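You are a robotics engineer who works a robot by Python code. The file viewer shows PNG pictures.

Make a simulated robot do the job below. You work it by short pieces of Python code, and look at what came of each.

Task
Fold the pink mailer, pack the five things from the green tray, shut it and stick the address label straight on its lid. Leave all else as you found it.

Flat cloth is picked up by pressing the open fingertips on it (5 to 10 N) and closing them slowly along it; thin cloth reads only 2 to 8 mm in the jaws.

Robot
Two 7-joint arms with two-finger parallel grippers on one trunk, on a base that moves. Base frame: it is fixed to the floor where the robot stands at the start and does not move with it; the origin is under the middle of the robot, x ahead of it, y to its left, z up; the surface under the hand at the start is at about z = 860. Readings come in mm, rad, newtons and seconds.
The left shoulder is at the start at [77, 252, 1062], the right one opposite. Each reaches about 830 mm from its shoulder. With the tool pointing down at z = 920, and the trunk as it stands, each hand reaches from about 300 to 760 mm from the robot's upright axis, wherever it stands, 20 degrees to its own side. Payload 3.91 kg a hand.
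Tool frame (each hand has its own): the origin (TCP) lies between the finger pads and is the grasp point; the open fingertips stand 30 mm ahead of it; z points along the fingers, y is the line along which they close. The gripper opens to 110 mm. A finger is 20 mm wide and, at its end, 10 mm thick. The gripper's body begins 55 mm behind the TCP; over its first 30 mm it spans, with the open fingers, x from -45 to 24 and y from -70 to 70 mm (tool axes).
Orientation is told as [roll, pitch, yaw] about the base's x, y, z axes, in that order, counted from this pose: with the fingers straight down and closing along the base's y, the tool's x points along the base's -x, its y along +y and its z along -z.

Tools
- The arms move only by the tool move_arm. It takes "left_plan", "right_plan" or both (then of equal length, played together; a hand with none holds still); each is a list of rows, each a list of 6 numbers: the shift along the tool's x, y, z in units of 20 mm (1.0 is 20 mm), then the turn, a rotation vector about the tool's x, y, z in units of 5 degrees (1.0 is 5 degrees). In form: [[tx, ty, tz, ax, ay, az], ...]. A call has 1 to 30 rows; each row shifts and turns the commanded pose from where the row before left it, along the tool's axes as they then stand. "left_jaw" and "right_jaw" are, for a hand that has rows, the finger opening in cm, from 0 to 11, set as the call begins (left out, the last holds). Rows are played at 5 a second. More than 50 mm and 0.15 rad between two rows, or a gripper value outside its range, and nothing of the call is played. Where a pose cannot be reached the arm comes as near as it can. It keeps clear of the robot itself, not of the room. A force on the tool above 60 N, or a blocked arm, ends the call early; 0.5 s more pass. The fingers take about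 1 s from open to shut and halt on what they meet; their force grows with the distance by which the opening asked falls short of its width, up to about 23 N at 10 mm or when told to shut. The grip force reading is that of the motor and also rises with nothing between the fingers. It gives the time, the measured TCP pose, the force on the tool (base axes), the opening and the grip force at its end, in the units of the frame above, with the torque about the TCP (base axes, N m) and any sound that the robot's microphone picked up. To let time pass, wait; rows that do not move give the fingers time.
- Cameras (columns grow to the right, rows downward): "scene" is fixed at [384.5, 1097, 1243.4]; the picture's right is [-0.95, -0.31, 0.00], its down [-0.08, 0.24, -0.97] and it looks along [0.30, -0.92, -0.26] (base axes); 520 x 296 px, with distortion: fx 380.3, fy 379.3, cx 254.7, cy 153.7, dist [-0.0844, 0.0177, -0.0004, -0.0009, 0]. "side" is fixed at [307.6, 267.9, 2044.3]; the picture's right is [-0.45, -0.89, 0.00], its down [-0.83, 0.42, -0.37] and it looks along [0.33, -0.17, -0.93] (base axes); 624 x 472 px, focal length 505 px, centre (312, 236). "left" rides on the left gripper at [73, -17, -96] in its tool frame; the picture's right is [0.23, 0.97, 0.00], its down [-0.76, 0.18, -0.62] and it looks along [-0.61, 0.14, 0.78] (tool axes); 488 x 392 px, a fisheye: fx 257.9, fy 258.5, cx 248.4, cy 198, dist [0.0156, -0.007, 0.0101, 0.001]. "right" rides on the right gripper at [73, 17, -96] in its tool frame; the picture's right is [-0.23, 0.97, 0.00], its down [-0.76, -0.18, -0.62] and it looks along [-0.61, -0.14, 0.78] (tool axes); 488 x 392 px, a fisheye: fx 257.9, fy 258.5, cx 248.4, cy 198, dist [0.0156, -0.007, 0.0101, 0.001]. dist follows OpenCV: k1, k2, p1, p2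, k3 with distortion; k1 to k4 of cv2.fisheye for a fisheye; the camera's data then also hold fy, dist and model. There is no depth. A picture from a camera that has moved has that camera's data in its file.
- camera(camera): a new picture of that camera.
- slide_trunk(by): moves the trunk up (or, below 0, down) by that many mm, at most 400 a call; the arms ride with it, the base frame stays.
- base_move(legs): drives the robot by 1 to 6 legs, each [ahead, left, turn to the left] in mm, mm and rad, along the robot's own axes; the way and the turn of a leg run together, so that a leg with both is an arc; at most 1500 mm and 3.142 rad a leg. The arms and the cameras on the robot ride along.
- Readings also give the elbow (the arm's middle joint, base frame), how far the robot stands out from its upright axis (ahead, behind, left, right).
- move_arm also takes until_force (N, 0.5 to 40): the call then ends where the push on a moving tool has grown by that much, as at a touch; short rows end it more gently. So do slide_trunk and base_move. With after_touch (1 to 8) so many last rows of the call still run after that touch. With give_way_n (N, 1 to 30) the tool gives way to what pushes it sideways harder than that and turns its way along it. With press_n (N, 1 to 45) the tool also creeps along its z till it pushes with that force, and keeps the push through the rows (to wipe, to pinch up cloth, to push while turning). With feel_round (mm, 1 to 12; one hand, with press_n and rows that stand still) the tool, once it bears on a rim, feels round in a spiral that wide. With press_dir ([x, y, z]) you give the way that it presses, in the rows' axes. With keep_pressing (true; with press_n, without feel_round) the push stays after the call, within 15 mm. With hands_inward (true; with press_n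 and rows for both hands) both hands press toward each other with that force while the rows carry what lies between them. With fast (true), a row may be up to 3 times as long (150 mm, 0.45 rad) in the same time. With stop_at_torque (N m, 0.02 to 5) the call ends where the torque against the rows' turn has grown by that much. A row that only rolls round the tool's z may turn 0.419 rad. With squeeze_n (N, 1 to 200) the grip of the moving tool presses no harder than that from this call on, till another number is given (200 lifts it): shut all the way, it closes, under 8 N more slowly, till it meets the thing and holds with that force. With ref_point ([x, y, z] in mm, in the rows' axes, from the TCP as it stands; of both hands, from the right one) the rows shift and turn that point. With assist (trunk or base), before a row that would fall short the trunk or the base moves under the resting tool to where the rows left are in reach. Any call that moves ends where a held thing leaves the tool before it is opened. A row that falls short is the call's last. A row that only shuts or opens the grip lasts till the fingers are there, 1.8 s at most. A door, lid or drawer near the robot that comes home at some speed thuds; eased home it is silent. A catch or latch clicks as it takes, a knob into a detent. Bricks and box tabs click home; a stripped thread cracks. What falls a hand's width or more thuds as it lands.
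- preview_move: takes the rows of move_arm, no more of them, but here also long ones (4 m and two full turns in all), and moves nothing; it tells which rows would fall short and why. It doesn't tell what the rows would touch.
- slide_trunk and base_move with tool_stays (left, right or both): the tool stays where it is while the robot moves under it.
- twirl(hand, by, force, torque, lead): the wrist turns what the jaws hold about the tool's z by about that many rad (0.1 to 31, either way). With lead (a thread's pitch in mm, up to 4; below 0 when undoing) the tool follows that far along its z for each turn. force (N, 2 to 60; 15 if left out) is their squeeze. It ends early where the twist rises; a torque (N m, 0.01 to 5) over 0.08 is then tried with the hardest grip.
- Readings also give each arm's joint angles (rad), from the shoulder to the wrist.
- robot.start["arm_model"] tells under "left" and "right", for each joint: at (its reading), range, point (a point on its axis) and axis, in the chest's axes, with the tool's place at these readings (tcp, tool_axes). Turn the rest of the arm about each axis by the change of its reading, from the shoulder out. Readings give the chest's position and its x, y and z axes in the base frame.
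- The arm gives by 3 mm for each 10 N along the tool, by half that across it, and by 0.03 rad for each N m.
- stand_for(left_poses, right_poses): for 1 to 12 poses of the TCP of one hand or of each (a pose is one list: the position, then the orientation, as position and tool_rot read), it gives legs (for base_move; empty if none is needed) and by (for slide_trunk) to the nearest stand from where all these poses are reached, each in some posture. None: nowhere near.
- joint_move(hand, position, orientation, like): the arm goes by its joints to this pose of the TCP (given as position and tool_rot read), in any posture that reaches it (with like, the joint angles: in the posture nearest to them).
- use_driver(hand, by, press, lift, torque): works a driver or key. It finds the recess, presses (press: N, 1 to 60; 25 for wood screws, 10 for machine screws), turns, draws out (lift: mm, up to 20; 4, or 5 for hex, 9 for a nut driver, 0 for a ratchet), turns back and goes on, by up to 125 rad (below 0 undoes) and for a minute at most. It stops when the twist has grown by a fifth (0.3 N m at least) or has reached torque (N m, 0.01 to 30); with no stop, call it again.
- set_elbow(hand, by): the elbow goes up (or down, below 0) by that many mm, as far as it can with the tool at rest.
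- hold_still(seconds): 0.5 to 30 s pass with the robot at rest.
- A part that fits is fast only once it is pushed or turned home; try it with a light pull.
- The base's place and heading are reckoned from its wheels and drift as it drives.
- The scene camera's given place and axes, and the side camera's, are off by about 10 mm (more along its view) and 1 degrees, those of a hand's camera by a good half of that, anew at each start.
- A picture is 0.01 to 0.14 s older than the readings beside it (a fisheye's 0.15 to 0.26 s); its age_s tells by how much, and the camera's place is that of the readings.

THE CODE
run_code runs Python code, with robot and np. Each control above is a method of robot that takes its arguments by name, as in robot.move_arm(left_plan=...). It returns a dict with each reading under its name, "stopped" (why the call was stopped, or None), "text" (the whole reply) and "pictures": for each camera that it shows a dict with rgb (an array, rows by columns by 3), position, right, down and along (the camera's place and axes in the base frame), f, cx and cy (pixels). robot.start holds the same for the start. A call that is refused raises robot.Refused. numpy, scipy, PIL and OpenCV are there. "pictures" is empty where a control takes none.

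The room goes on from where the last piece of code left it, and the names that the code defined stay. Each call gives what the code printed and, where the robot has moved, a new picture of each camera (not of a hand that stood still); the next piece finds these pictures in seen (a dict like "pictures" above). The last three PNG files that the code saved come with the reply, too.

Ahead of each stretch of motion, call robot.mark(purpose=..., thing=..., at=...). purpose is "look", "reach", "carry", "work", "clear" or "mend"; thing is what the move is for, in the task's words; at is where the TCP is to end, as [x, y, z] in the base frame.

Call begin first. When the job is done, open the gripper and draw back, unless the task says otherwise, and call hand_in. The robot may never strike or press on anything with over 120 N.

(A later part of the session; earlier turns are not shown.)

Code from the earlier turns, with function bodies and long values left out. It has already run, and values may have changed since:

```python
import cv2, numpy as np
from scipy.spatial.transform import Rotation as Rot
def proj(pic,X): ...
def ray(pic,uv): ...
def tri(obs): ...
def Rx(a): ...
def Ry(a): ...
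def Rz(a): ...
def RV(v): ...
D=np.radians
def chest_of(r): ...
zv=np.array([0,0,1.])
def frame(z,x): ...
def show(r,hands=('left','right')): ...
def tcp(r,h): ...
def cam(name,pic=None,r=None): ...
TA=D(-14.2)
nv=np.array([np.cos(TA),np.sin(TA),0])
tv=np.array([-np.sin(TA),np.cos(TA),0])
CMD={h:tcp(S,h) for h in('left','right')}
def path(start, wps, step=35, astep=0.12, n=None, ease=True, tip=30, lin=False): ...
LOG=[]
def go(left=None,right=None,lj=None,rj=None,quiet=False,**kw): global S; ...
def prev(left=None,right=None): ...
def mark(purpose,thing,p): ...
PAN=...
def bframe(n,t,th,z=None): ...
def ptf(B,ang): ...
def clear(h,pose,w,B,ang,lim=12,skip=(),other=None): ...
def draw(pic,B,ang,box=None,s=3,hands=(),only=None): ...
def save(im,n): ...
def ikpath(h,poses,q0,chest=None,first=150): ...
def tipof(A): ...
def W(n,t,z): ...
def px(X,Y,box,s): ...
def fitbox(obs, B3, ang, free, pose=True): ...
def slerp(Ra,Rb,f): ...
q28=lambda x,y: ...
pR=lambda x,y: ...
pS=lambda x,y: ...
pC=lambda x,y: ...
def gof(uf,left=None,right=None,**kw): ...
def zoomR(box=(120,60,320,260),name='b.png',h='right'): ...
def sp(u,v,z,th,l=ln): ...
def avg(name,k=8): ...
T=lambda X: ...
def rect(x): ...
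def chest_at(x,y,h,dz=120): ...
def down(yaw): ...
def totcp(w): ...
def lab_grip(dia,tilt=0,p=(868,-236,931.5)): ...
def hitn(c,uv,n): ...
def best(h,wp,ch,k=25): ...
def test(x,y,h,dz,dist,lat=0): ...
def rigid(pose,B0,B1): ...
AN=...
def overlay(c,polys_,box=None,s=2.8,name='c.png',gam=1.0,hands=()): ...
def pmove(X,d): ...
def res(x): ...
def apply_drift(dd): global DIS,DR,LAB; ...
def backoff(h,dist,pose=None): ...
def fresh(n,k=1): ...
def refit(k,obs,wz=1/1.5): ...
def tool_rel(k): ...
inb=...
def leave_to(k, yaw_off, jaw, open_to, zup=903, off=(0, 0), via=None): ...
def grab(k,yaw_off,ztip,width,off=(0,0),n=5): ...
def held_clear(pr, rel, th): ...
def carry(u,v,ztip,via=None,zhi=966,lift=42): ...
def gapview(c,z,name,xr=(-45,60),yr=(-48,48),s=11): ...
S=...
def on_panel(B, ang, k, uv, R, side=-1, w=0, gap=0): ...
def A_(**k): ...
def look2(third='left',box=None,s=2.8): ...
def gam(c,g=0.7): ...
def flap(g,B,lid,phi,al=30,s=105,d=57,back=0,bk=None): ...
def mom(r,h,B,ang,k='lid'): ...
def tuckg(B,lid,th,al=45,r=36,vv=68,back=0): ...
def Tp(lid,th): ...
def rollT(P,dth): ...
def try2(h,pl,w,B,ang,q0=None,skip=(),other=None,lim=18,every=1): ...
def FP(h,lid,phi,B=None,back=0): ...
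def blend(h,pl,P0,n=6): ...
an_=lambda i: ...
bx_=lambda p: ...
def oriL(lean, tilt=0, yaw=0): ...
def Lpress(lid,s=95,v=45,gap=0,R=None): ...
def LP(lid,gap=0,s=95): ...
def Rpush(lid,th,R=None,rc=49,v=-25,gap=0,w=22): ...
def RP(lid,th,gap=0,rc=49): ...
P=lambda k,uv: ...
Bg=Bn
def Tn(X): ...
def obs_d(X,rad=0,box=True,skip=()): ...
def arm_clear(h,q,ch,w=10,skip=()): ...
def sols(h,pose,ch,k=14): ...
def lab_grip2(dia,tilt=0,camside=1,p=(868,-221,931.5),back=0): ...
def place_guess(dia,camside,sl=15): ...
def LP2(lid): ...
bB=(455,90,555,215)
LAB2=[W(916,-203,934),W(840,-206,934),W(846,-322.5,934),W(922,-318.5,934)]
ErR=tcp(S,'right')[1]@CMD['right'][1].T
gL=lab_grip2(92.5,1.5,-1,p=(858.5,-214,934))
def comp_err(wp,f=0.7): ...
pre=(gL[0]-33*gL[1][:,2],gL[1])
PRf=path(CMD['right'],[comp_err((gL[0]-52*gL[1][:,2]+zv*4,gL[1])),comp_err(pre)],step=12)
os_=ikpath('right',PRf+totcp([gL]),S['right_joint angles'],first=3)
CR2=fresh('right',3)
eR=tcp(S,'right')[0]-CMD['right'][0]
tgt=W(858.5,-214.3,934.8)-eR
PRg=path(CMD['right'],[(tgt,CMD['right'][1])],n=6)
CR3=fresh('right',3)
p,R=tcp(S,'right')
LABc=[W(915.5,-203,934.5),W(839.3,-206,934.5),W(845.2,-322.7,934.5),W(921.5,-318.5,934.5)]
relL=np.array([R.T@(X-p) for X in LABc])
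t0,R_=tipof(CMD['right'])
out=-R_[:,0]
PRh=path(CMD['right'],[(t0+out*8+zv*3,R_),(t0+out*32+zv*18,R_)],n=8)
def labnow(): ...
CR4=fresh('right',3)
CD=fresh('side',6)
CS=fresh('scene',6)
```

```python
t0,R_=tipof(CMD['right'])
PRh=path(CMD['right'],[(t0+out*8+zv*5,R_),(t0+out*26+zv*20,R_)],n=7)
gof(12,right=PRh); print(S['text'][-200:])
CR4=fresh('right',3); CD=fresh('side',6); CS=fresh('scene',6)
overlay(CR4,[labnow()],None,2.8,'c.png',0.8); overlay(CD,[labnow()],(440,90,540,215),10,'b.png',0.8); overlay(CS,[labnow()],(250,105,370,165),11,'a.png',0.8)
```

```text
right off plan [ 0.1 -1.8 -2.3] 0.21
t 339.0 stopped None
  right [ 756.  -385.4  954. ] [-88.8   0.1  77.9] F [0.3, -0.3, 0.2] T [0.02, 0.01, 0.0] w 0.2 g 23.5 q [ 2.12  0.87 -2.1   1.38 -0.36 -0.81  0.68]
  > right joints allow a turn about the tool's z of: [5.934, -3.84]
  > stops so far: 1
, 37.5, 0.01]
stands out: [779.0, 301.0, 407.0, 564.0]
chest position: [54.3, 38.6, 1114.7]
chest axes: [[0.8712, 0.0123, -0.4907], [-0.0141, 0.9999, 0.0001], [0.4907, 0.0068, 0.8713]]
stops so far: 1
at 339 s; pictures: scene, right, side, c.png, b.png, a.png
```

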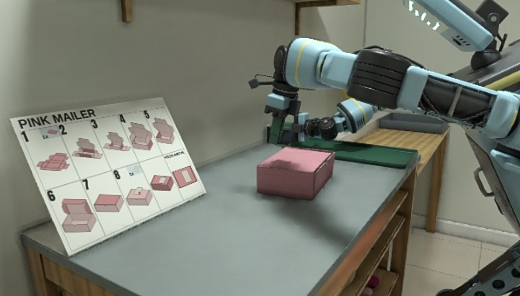

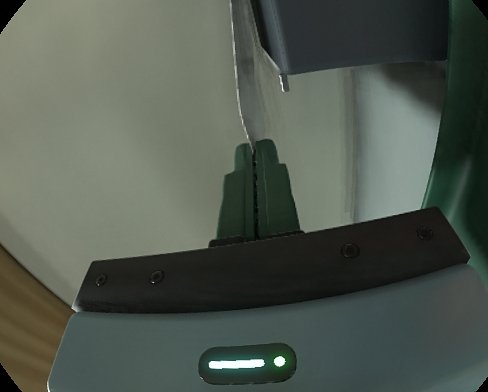

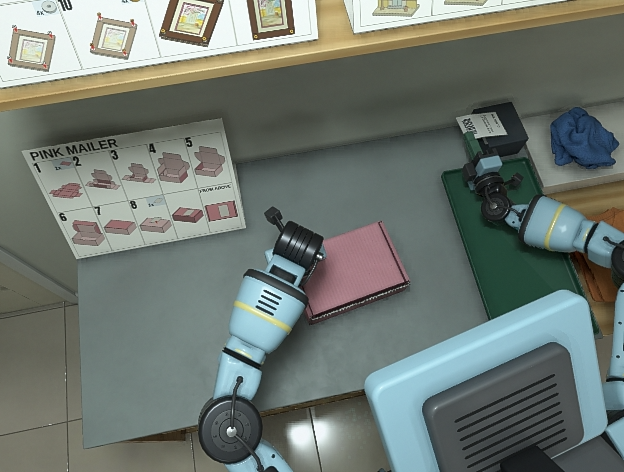

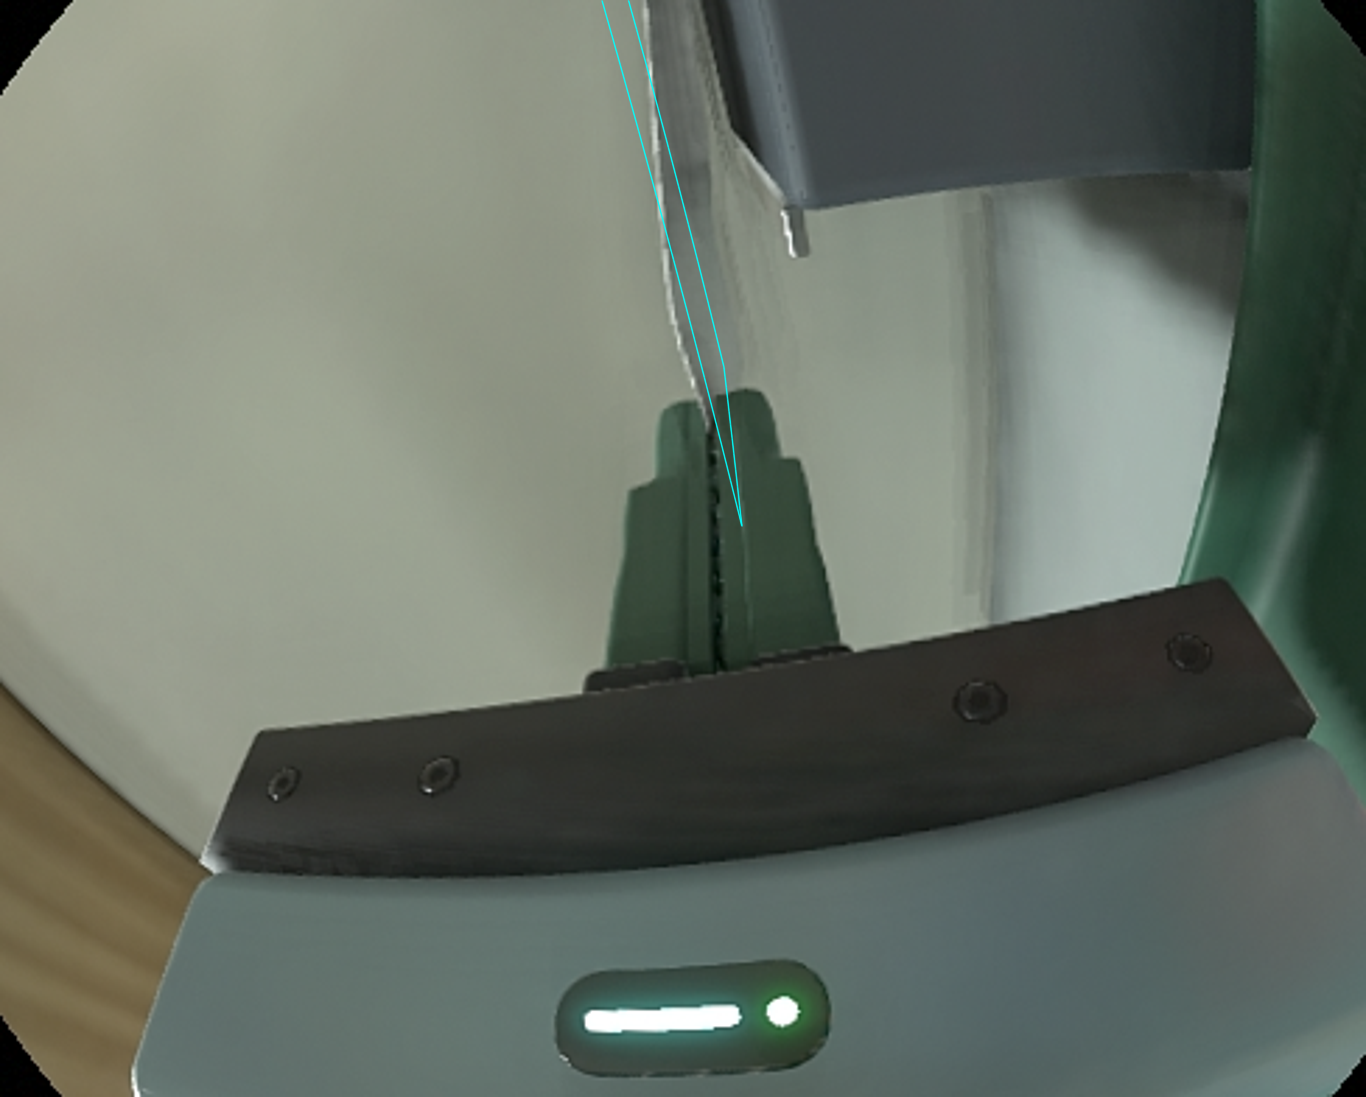

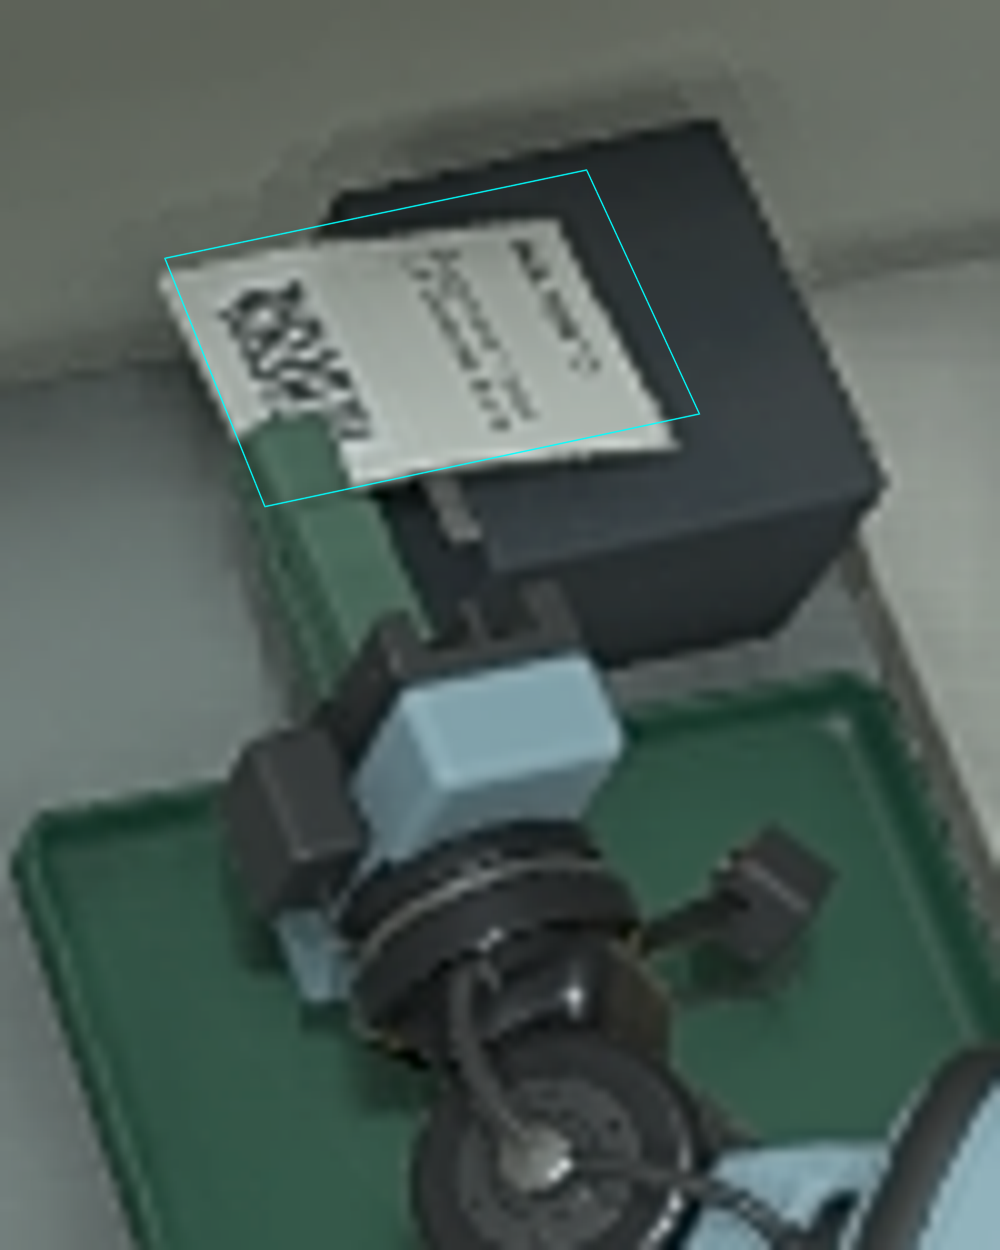

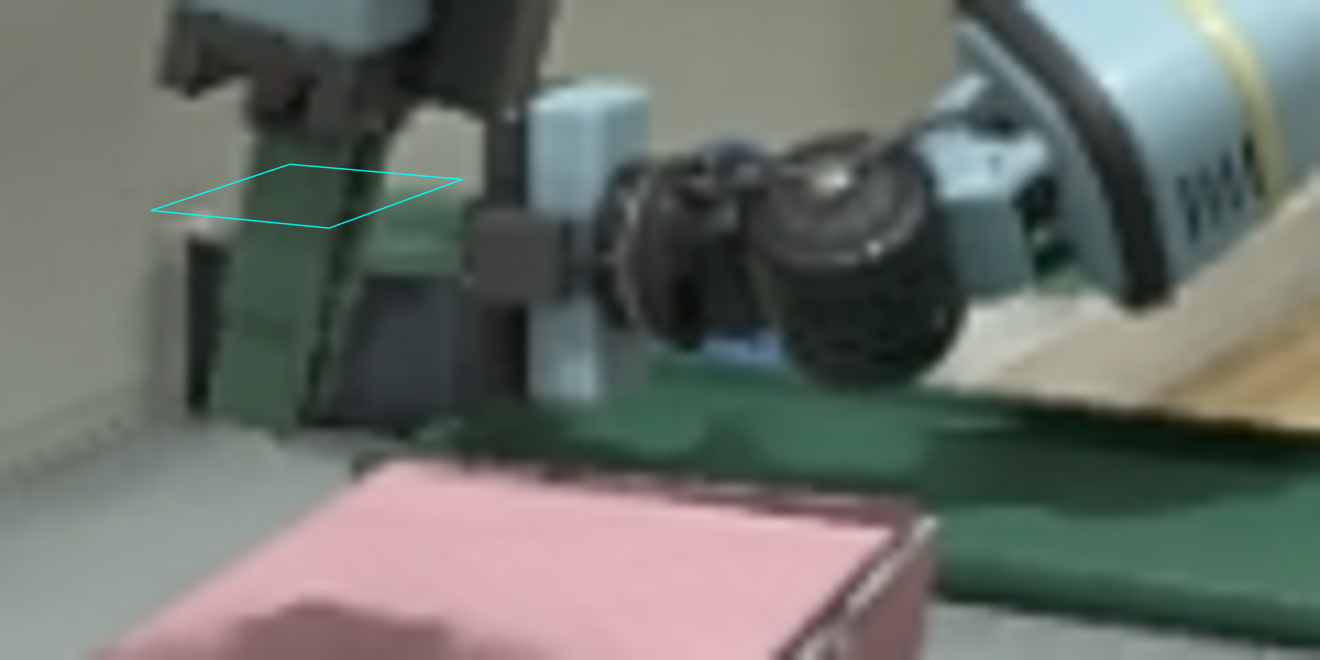

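```python
def Rplace(sl=0,pit=0,yaw=0):
    f=np.array([0,1.,0]); x=np.array([1.,0,0])
    return Bg[1]@Rz(D(yaw))@Ry(D(sl))@Rx(D(-pit))@frame(f,x)
print((Bg[1].T@Rplace(10,8)).round(2))
t0,R_=tipof(CMD['right']); Rh=Rplace(0,4)
hov=(inb(-47,-41,165),Rh)
wps=[(t0+out*14+zv*42-nv*8,R_),(W(790,-110,1035),slerp(R_,Rh,0.22)),(W(660,20,1045),slerp(R_,Rh,0.62)),hov]
PRi=path(CMD['right'],wps,step=26,astep=0.10); n=len(PRi); print(n)
os_=ikpath('right',PRi,S['right_joint angles'],first=3)
for i in list(range(0,n,3))+[n-1]:
    p,R=PRi[i]; L=Tn(p+relL@R.T)
    print(i,os_[i][0].round(1),round(os_[i][2],2),T(os_[i][3]).round(),'maxn',L[:,0].max().round(),arm_clear('right',os_[i][0],chest_of(S),2)[:2],clear('right',PRi[i],2,Bg,AN,other=('left',CMD['left'],10),lim=30)[:2])
r=prev(right=PRi)
```

```text
[[ 0.98 -0.17 -0.02]
 [ 0.   -0.14  0.99]
 [-0.17 -0.98 -0.14]]
23
0 [ 2.1  0.9 -2.1  1.4 -0.3 -0.8  0.6] 0.46 [ 414. -357. 1104.] maxn 918.0 [(39, 'tray', 'wristj'), (39, 'trayF', 'body')] []
3 [ 1.8  1.  -1.5  1.5 -0.2 -0.7  0.2] 0.97 [ 388. -390. 1058.] maxn 909.0 [(79, 'trayL', 'body'), (84, 'tray', 'wristj')] []
6 [ 1.8  1.1 -1.3  1.7 -0.1 -0.5 -0. ] 0.81 [ 367. -413. 1053.] maxn 884.0 [(100, 'trayR', 'elbow'), (101, 'trayL', 'body')] []
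9 [ 1.7  1.1 -1.3  1.8 -0.  -0.2 -0.1] 0.72 [ 358. -423. 1055.] maxn 851.0 [(105, 'trayR', 'elbow'), (108, 'trayL', 'body')] []
12 [ 1.9  1.1 -1.4  1.8  0.1 -0.  -0.2] 0.68 [ 362. -422. 1070.] maxn 808.0 [(113, 'trayL', 'body'), (118, 'trayL', 'wristj')] []
15 [ 2.   1.1 -1.6  1.8  0.   0.2 -0.1] 0.67 [ 374. -410. 1082.] maxn 756.0 [(95, 'box', 'f+'), (100, 'box', 'F+')] []
18 [ 1.9  1.  -1.5  1.8 -0.2  0.4  0. ] 0.7 [ 392. -386. 1070.] maxn 697.0 [(69, 'box', 'body'), (81, 'box', 'F+')] []
21 [ 1.8  0.9 -1.4  1.8 -0.3  0.6  0.1] 0.76 [ 411. -352. 1046.] maxn 645.0 [(37, 'box', 'body'), (62, 'box', 'blk')] [(27, 'outR', 'body'), (27, 'spR', 'body')]
22 [ 1.8  0.8 -1.4  1.7 -0.4  0.6  0.1] 0.77 [ 412. -346. 1040.] maxn 639.0 [(34, 'box', 'body'), (59, 'box', 'blk')] [(23, 'outR', 'body'), (23, 'spR', 'body')]
every row is in reach
at 339 s; pictures: scene, side
```

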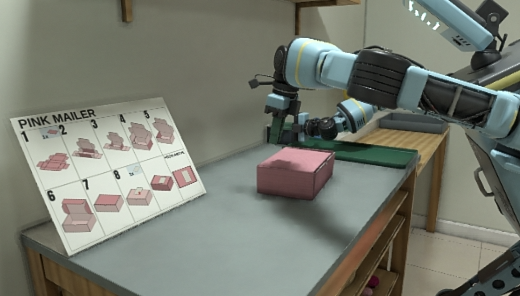

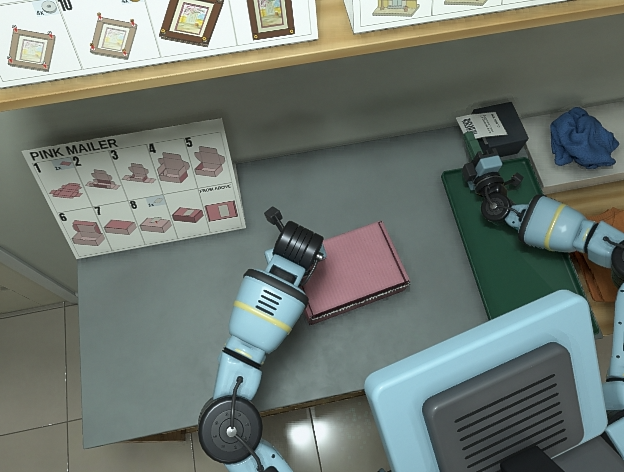

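```python
hov=(inb(-47,-41,184),Rh)
wps=[(t0+out*14+zv*45-nv*8,R_),(W(790,-110,1042),slerp(R_,Rh,0.22)),(W(660,20,1050),slerp(R_,Rh,0.62)),hov]
PRi=path(CMD['right'],wps,step=26,astep=0.10)
mark('carry','address label',inb(-47,-71,112))
go(right=PRi+[PRi[-1]]*2); print(T(np.array(S['right_elbow'])).round())
CR4=fresh('right',3); CD=fresh('side',6); CS=fresh('scene',6); CL=fresh('left',3)
overlay(CL,[labnow()],None,2.8,'c.png',0.9); overlay(CD,[labnow()],(290,190,420,330),9,'b.png',0.8); overlay(CS,[labnow()],(245,95,365,205),11,'a.png',0.8)
```

```text
right off plan [-0.7 -0.6  3.4] 0.75
t 344.1 stopped None
  right [ 544.7  -25.4 1050.8] [-86.5  -0.5 175. ] F [-0.4, 0.4, -0.4] T [-0.03, -0.02, 0.04] w 0.2 g 22.5 q [ 1.55  0.76 -0.96  1.77 -0.78  0.71  0.52]
  > right joints allow a turn about the tool's z of: [3.84, -3.84]
  > stops so far: 1
[ 407. -332.  987.]
at 344 s; pictures: scene, right, side, c.png, b.png, a.png
```

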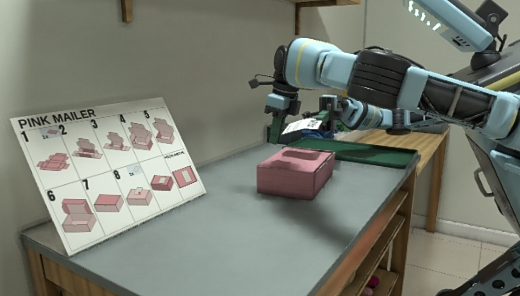

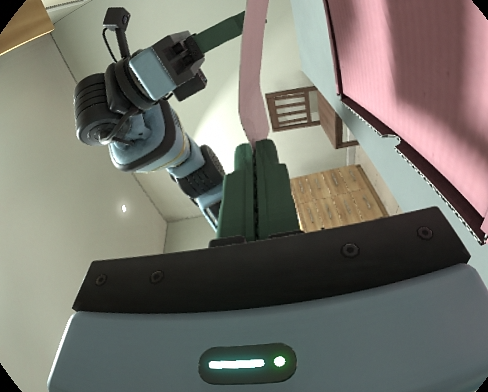

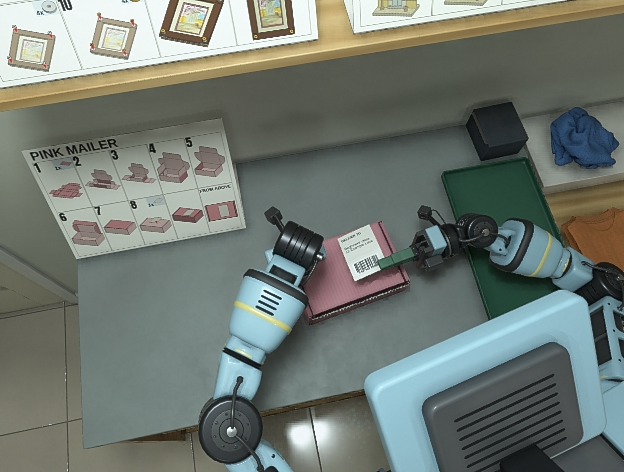

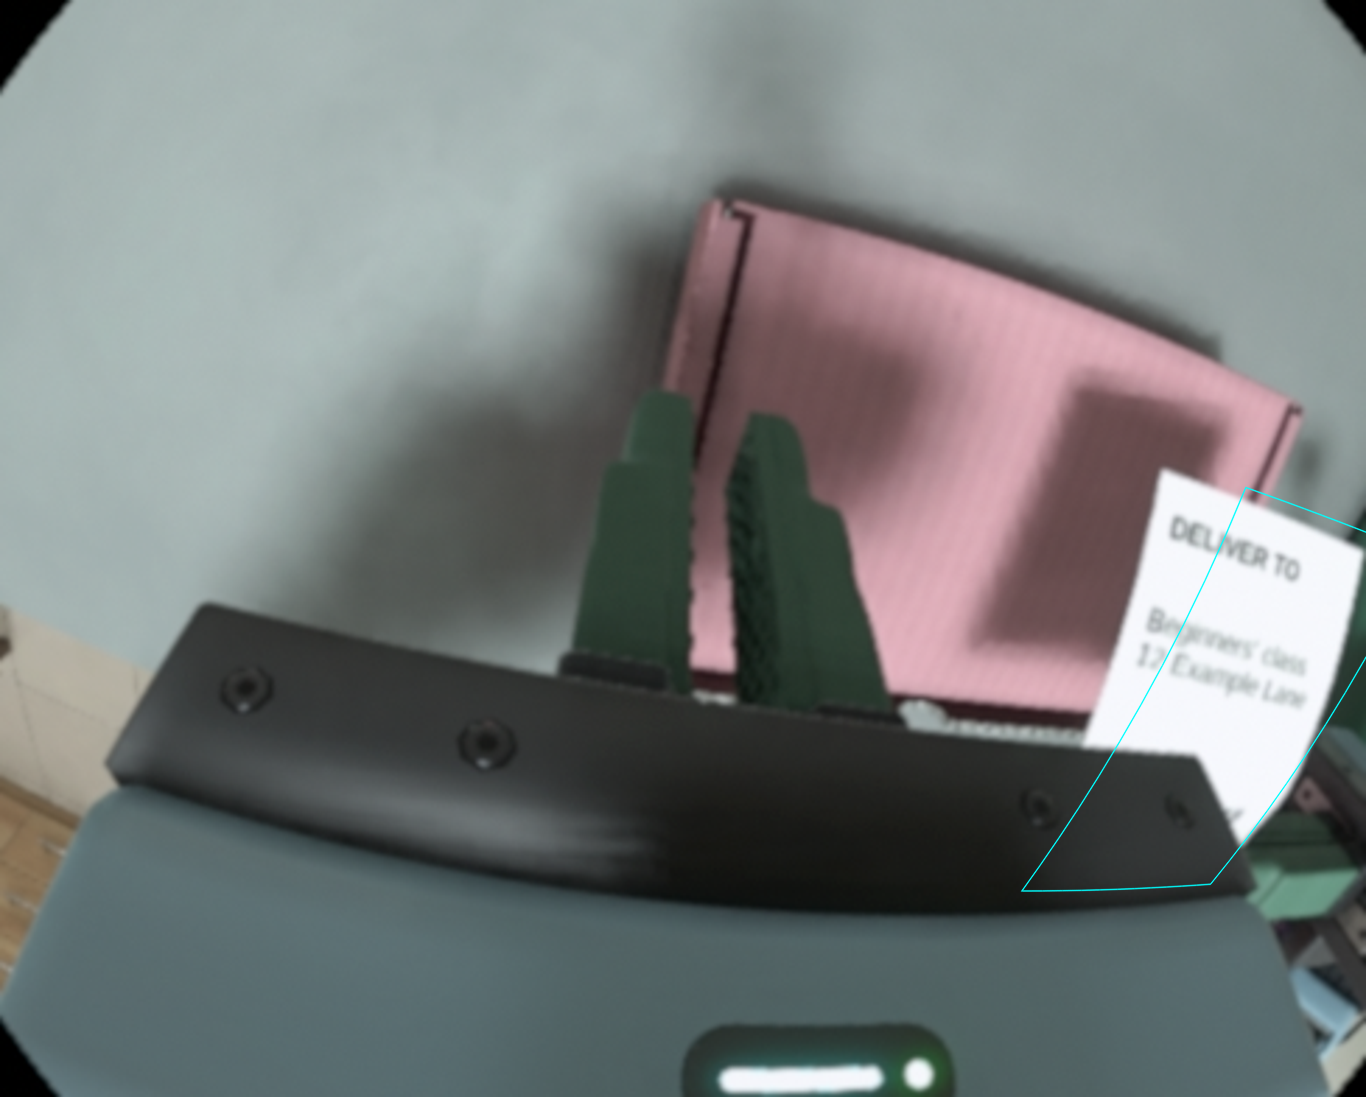

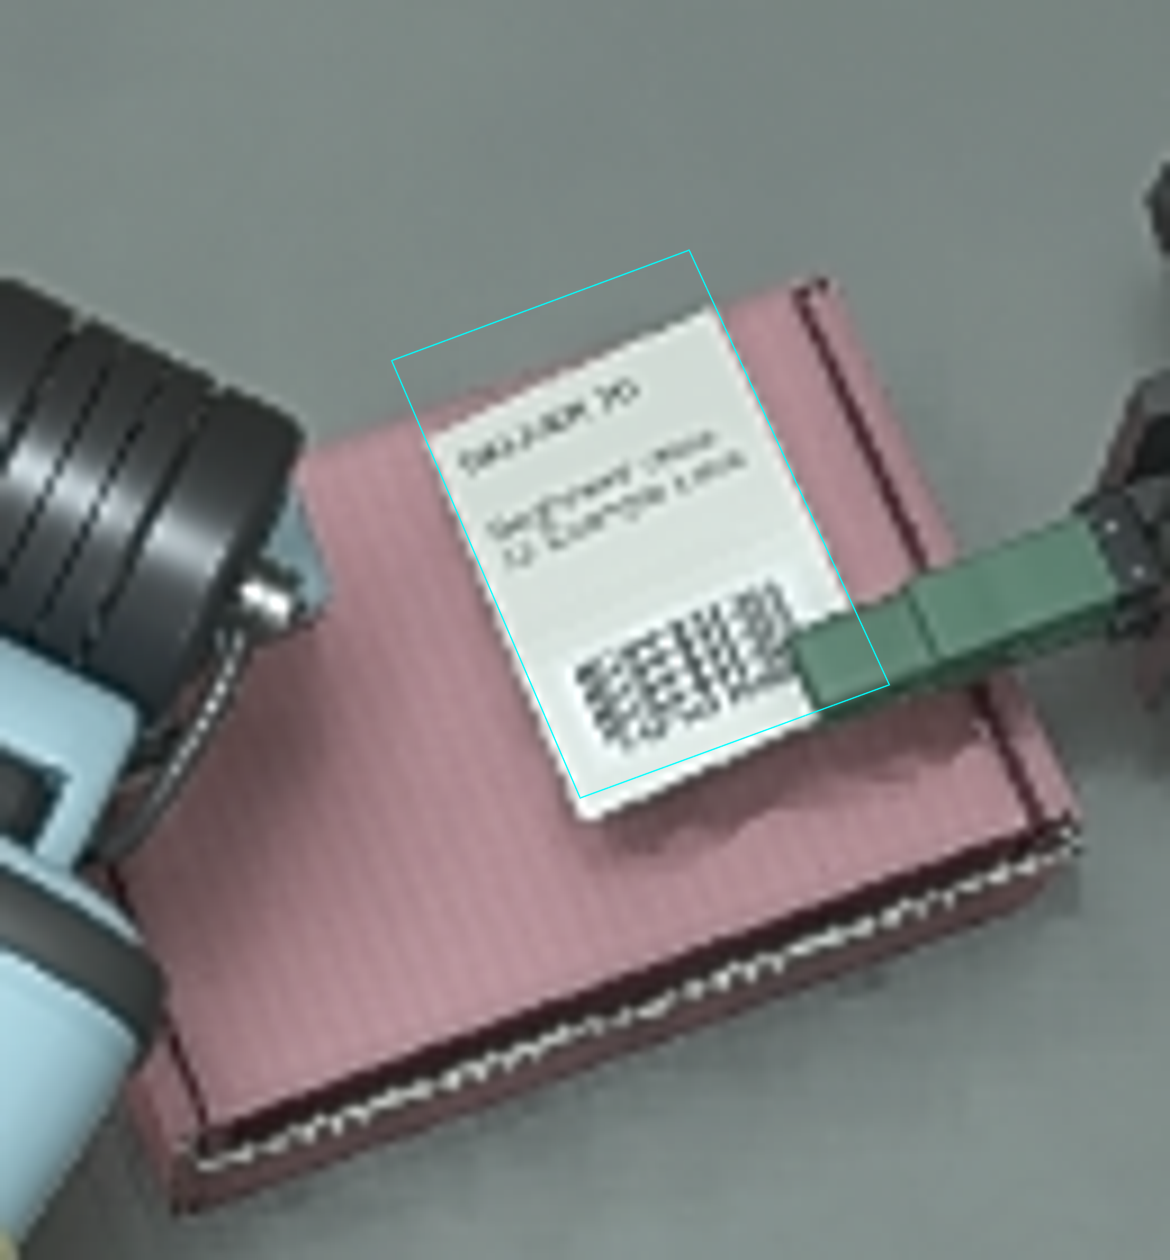

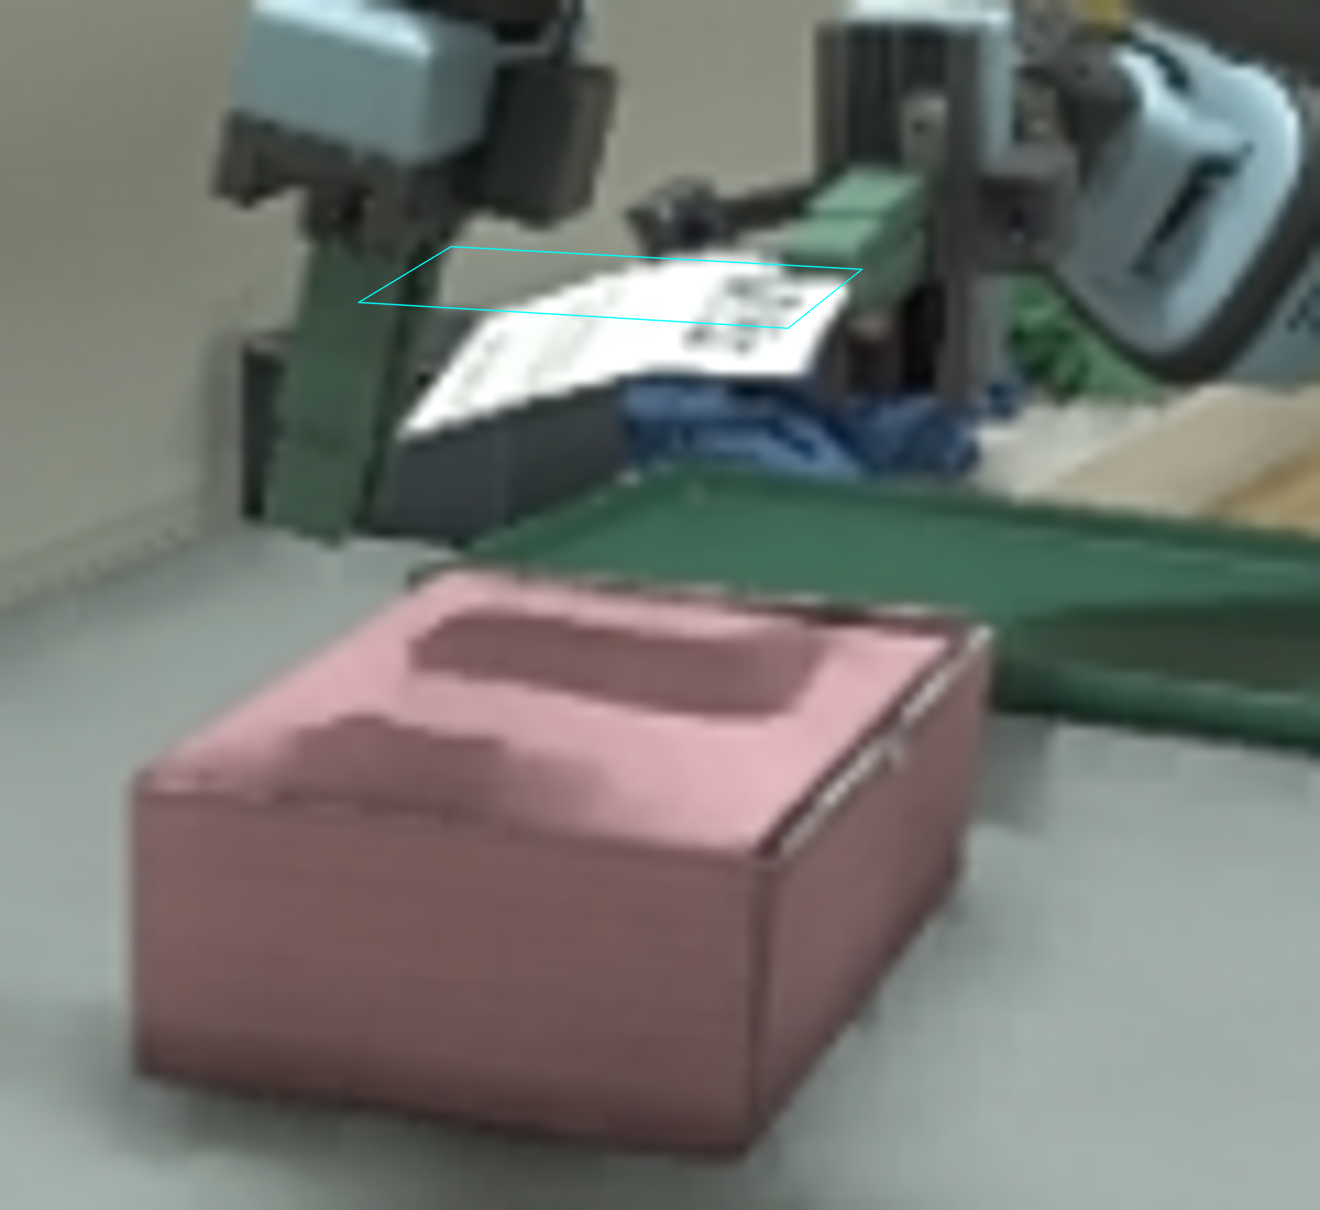

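```python
bS=(290,190,420,330); bC=(245,95,365,205)
obs=[(CD,'lid',(157,-109.5),px(797,293,bS,9)),(CD,'lid',(311.5,109.5),px(212,1130,bS,9)),(CD,'lid',(311.5,-109.5),px(1030,828,bS,9)),(CD,'front',(-157.5,117.5),px(197,1168,bS,9)),(CD,'front',(-157.5,-117.5),px(1075,846,bS,9)),(CD,'bot',(-80,122),px(180,1215,bS,9)),
 (CL,'lid',(157,110.5),q28(755,214)),(CL,'lid',(157,-110.5),q28(1288,408)),(CS,'bot',(80,122),px(138,1068,bC,11)),(CS,'bot',(-80,122),px(742,1156,bC,11)),(CS,'front',(-157.5,-117.5),px(986,632,bC,11))]
B3=np.r_[T(Bg[0])[:2],np.degrees(np.arctan2(Bg[1][1,0],Bg[1][0,0])-TA)]; print(B3)
b3,an=fitbox(obs,B3,A_(lid=92),['front','back','lid'])
Bn=bframe(*b3,z=861.3); bn_=lambda p:(Bn[1].T@(p-Bn[0])).round(1)
for nm,o in (('far-left',[(CD,px(428,438,bS,9)),(CS,px(396,437,bC,11)),(CL,q28(1162,468))]),('far-right',[(CD,px(713,306,bS,9)),(CL,q28(1363,548)),(CS,px(487,318,bC,11))]),('near-left',[(CD,px(584,824,bS,9)),(CS,px(803,376,bC,11))])):
    X,e=tri(o); print(nm,bn_(X),[x.tolist() for x in e])
print('rigid',[bn_(X).tolist() for X in labnow()],'tip',bn_(tipof(tcp(S,'right'))[0]))
Tt=ptf(Bn,an); print('lid',[bn_(Tt['lid'][0]+Tt['lid'][1]@np.r_[q,0.]).tolist() for q in PAN['lid'][2]])
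# the card's picture from above, from the close left-hand picture taken earlier
pk=[r for r in LOG if abs(r['time_s']-282.2)<0.05][0]['pictures']['left']; ck=cam('left',pk)
def und(q): d=ray(ck,q28(*q)); Rk=np.array([ck['right'],ck['down'],ck['along']]); d=Rk@d; return d[:2]/d[2]
src=np.float32([und(q) for q in [(174,443),(250,302),(331,346),(257,472)]]); dst=np.float32([[-121,80],[121,80],[121,-82],[-121,-82]])
H=cv2.getPerspectiveTransform(src,dst); lb=cv2.perspectiveTransform(np.float32([[und(q) for q in [(217,390),(238,345),(298,377),(279,417)]]]),H)[0]; print('card label (right, far)',lb.round(),lb.mean(0).round())
save(draw(gam(ck,1.0),None,None,(10,80,150,260),7),'a.png')
```

```text
[570.5        186.9          8.89589613]
box [569.4 186.3   9.2] {'front': 86.0, 'back': 89.4, 'lid': 93.0} res [-0.6, 0.0, 0.3, -0.9, -0.5, 0.2, 0.1, -0.4, 0.1, 0.1, -0.7, 0.5, 0.5, 0.7, -0.2, -0.4, -0.8, 0.5, -0.3, 0.7, 0.4, -1.0]
far-left [ 50.8   8.4 146.2] [[0.1, -0.2], [0.1, -0.1], [-1.1, -0.4]]
far-right [ 51.8 -65.  165.7] [[0.2, 0.1], [-0.2, 0.5], [-0.2, 0.0]]
near-left [-60.4  14.6 172. ] [[0.1, 0.2], [-0.2, -0.0]]
rigid [[-56.7, 15.7, 184.2], [-56.7, -60.5, 187.4], [60.1, -59.2, 186.6], [58.9, 17.1, 183.4]] tip [-47.1 -40.7 187.6]
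lid [[79.8, -109.5, 78.0], [-74.6, -109.5, 71.3], [-74.6, 109.5, 71.3], [79.8, 109.5, 78.0]]
Traceback (most recent call last):
  File "code201", line 12, in <module>
    pk=[r for r in LOG if abs(r['time_s']-282.2)<0.05][0]['pictures']['left']; ck=cam('left',pk)
       ~~~~~~~~~~~~~~~~~~~~~~~~~~~~~~~~~~~~~~~~~~~~~~~~~~~~~~~~~~~~~~^^^^^^^^
KeyError: 'left'
at 344 s; pictures: none, as the robot has not moved
```

```python
Bg=Bn; BK=an['back']; AN.update(an)
print([(r['time_s'],[k for k in r['pictures'] if k in('left','right')]) for r in LOG if r['time_s']>260])
def pic_at(t,h): return [r for r in LOG if abs(r['time_s']-t)<0.06][0]['pictures'][h]
def rect_view(pk,name,centre,up_to,fov=0.32,size=900):
    ck=cam(name,pk); a=ray(ck,np.array(centre,float)); b=ray(ck,np.array(up_to,float)); up=b-a*(a@b); up/=np.linalg.norm(up); rt=np.cross(a,up)
    g=np.linspace(-fov,fov,size); X=ck['position']+1000*(a+g[None,:,None]*rt-g[:,None,None]*up)
    uv=proj(ck,X.reshape(-1,3)).reshape(size,size,2).astype(np.float32)
    return cv2.remap(ck['rgb'],uv[...,0],uv[...,1],cv2.INTER_CUBIC)
pk=pic_at(273.4,'left'); save(rect_view(pk,'left',(58,190),(10,170),0.36,1100),'a.png')
pk2=pic_at(307.0,'left'); save(rect_view(pk2,'left',(150,18),(160,-10),0.36,1100),'b.png')
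ck=cam('left',pk)
def und(q): d=ray(ck,q28(*q)); Rk=np.array([ck['right'],ck['down'],ck['along']]); d=Rk@d; return d[:2]/d[2]
src=np.float32([und(q) for q in [(174,443),(250,302),(331,346),(257,472)]]); dst=np.float32([[-121,80],[121,80],[121,-82],[-121,-82]])
H=cv2.getPerspectiveTransform(src,dst); lb=cv2.perspectiveTransform(np.float32([[und(q) for q in [(217,390),(238,345),(298,377),(279,417)]]]),H)[0]; print('card label (right, far)',lb.round(),lb.mean(0).round())
```

```text
[(262.5, []), (264.7, []), (266.3, []), (268.3, []), (271.5, []), (273.4, []), (277.9, []), (282.2, []), (284.3, []), (285.4, []), (288.4, []), (289.9, []), (291.2, []), (293.2, []), (297.4, []), (299.1, []), (300.3, []), (303.8, []), (307.0, []), (311.8, []), (312.7, []), (317.2, []), (320.2, []), (322.3, []), (325.4, []), (327.9, []), (331.3, []), (333.2, []), (334.7, []), (335.7, []), (337.0, []), (339.0, []), (344.1, [])]
Traceback (most recent call last):
  File "code202", line 9, in <module>
    pk=pic_at(273.4,'left'); save(rect_view(pk,'left',(58,190),(10,170),0.36,1100),'a.png')
  File "code202", line 3, in pic_at
    def pic_at(t,h): return [r for r in LOG if abs(r['time_s']-t)<0.06][0]['pictures'][h]
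                            ~~~~~~~~~~~~~~~~~~~~~~~~~~~~~~~~~~~~~~~~~~~~~~~~~~~~~~~~~~^^^
KeyError: 'left'
at 344 s; pictures: none, as the robot has not moved
```

```python
c1=fresh('side',16); c2=fresh('scene',16)
save(draw(c1,None,None,(55,175,250,260),7),'a.png'); save(draw(c2,None,None,(50,150,210,255),8),'b.png')
```

```text
at 344 s; pictures: a.png, b.png
```

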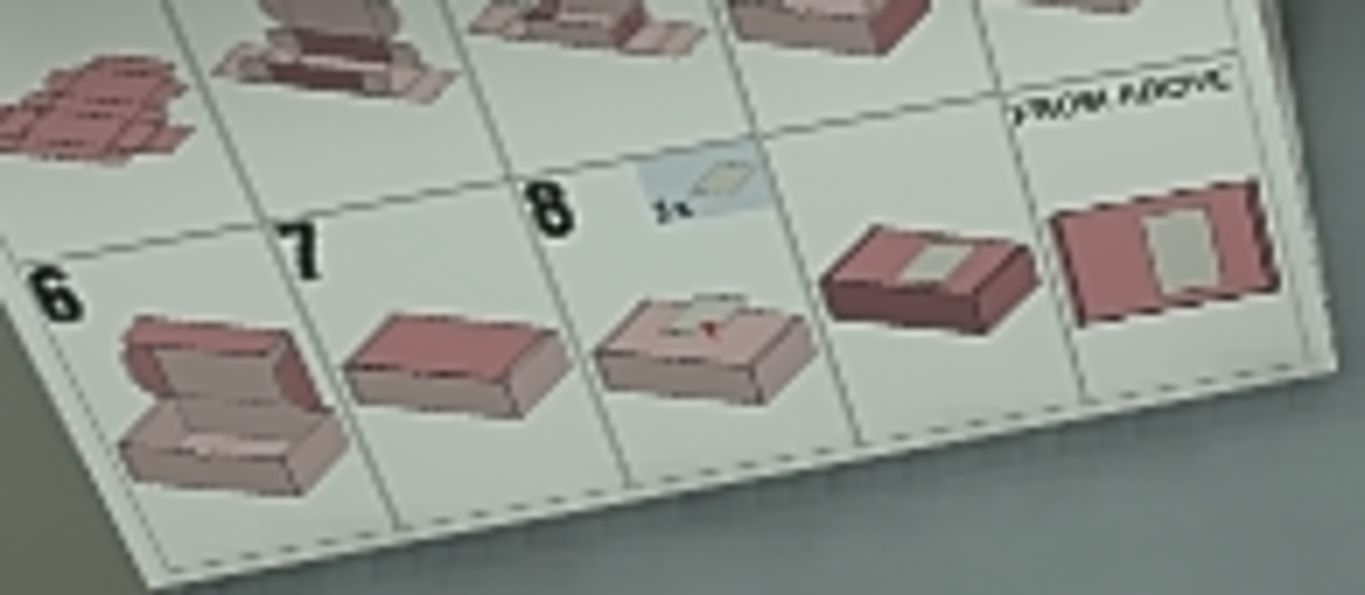

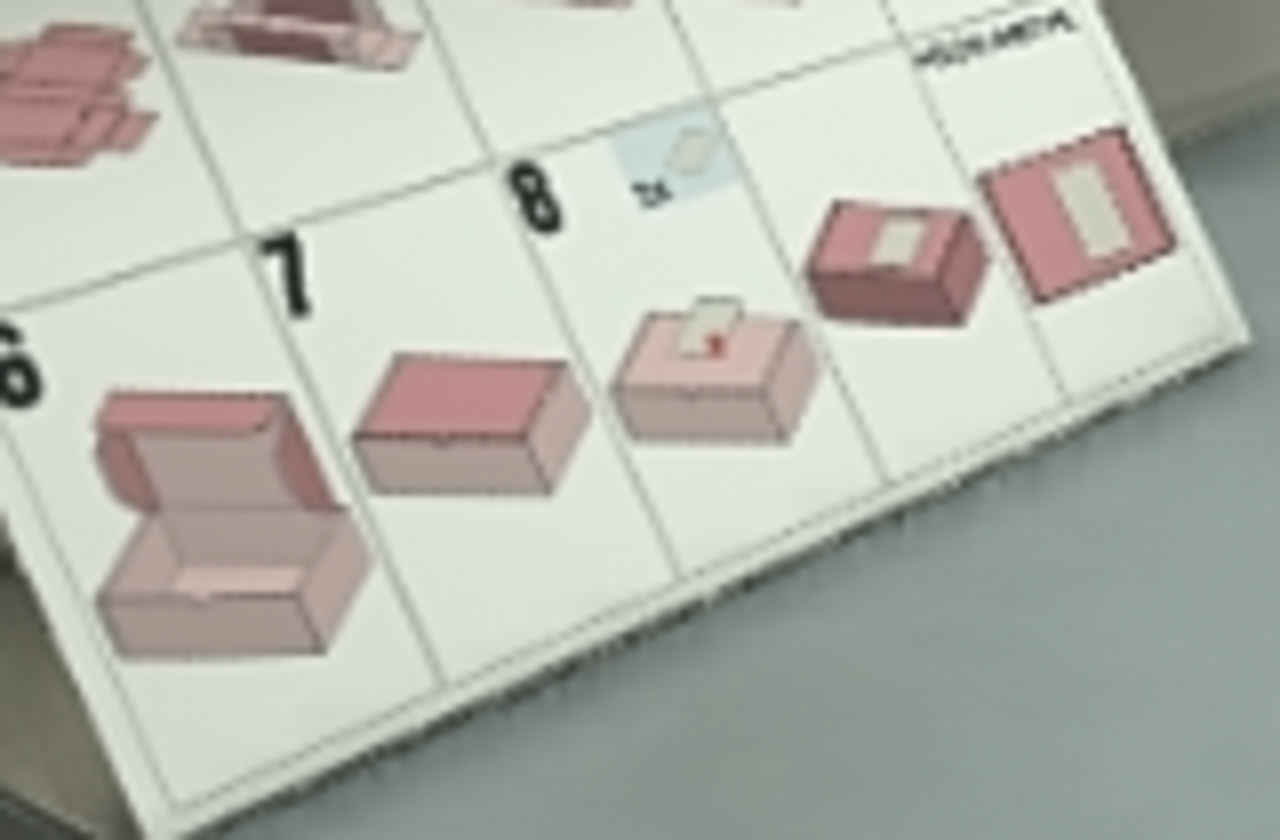

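```python
bx_=lambda p:(Bg[1].T@(p-Bg[0])).round(1)
mark('carry','address label',inb(-42,-70,109))
S=robot.set_elbow(hand='right',by=100); LOG.append(S); show(S,('right',)); print(T(np.array(S['right_elbow'])).round())
m=tcp(S,'right'); print((m[0]-CMD['right'][0]).round(1))
eR=m[0]-CMD['right'][0]; ErR=m[1]@CMD['right'][1].T
Rl=Rplace(12,4,-0.5)
w1=(inb(-27,-35,146),Rl)
PRj=path(CMD['right'],[comp_err(w1,0.8)],step=9,astep=0.05)
ends=totcp([(inb(-33,-38.5,128),Rl),(inb(-41.5,-39.5,107),Rl)])
os_=ikpath('right',PRj+ends,S['right_joint angles'],first=2)
for o in os_[-3:]: print(o[0].round(1),T(o[3]).round(),arm_clear('right',o[0],chest_of(S),2))
if S['right_elbow'][2]>1040:
    go(right=PRj+[PRj[-1]]); print(T(np.array(S['right_elbow'])).round(),bx_(tipof(tcp(S,'right'))[0]),(Bg[1].T@tcp(S,'right')[1]).round(3))
CR4=fresh('right',3); CD=fresh('side',6); CS=fresh('scene',6); CL=fresh('left',3)
TGT=np.array([inb(60.5,18,78.7),inb(60.5,-58,78.7),inb(-55.5,-58,73.7),inb(-55.5,18,73.7)])
overlay(CL,[TGT],None,2.8,'c.png',0.9); overlay(CD,[TGT],bS,9,'b.png',0.8); overlay(CS,[TGT],bC,11,'a.png',0.8)
```

```text
t 345.6 stopped None
  right [ 544.7  -25.  1049.3] [-86.5  -0.5 174.9] F [0.2, -0.2, -0.5] T [0.0, -0.01, 0.01] w 0.2 g 22.9 q [ 2.03  0.86 -1.63  1.76 -0.03  0.56 -0.06]
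  > stops so far: 1
[ 417. -346. 1090.]
[-0.8  0.   1.9]
[ 1.8  0.8 -1.3  1.6 -0.4  0.7  0.3] [ 416. -328. 1027.] [(10, 'box', 'body'), (34, 'box', 'cam'), (45, 'box', 'blk')]
[ 1.7  0.8 -1.3  1.6 -0.4  0.7  0.3] [ 410. -332. 1013.] [(5, 'box', 'body'), (29, 'box', 'blk'), (31, 'box', 'F+')]
[ 1.6  0.8 -1.3  1.7 -0.4  0.6  0.3] [ 404. -335.  999.] [(5, 'box', 'body'), (10, 'box', 'F+'), (12, 'box', 'blk')]
right off plan [-0.3 -1.4  0.1] 0.59
t 347.7 stopped None
  right [ 565.3  -22.7 1008.1] [-86.1 -12.  174.5] F [-0.5, -0.9, -0.2] T [-0.05, -0.07, -0.01] w 0.2 g 23.6 q [ 1.97  0.79 -1.66  1.64  0.02  0.62  0.03]
  > right joints allow a turn about the tool's z of: [3.665, -3.84]
  > stops so far: 1
[ 427. -328. 1074.] [-26.9 -36.3 144.8] [[ 0.978 -0.208 -0.006]
 [-0.008 -0.067  0.998]
 [-0.207 -0.976 -0.067]]
at 348 s; pictures: scene, right, side, c.png, b.png, a.png
```

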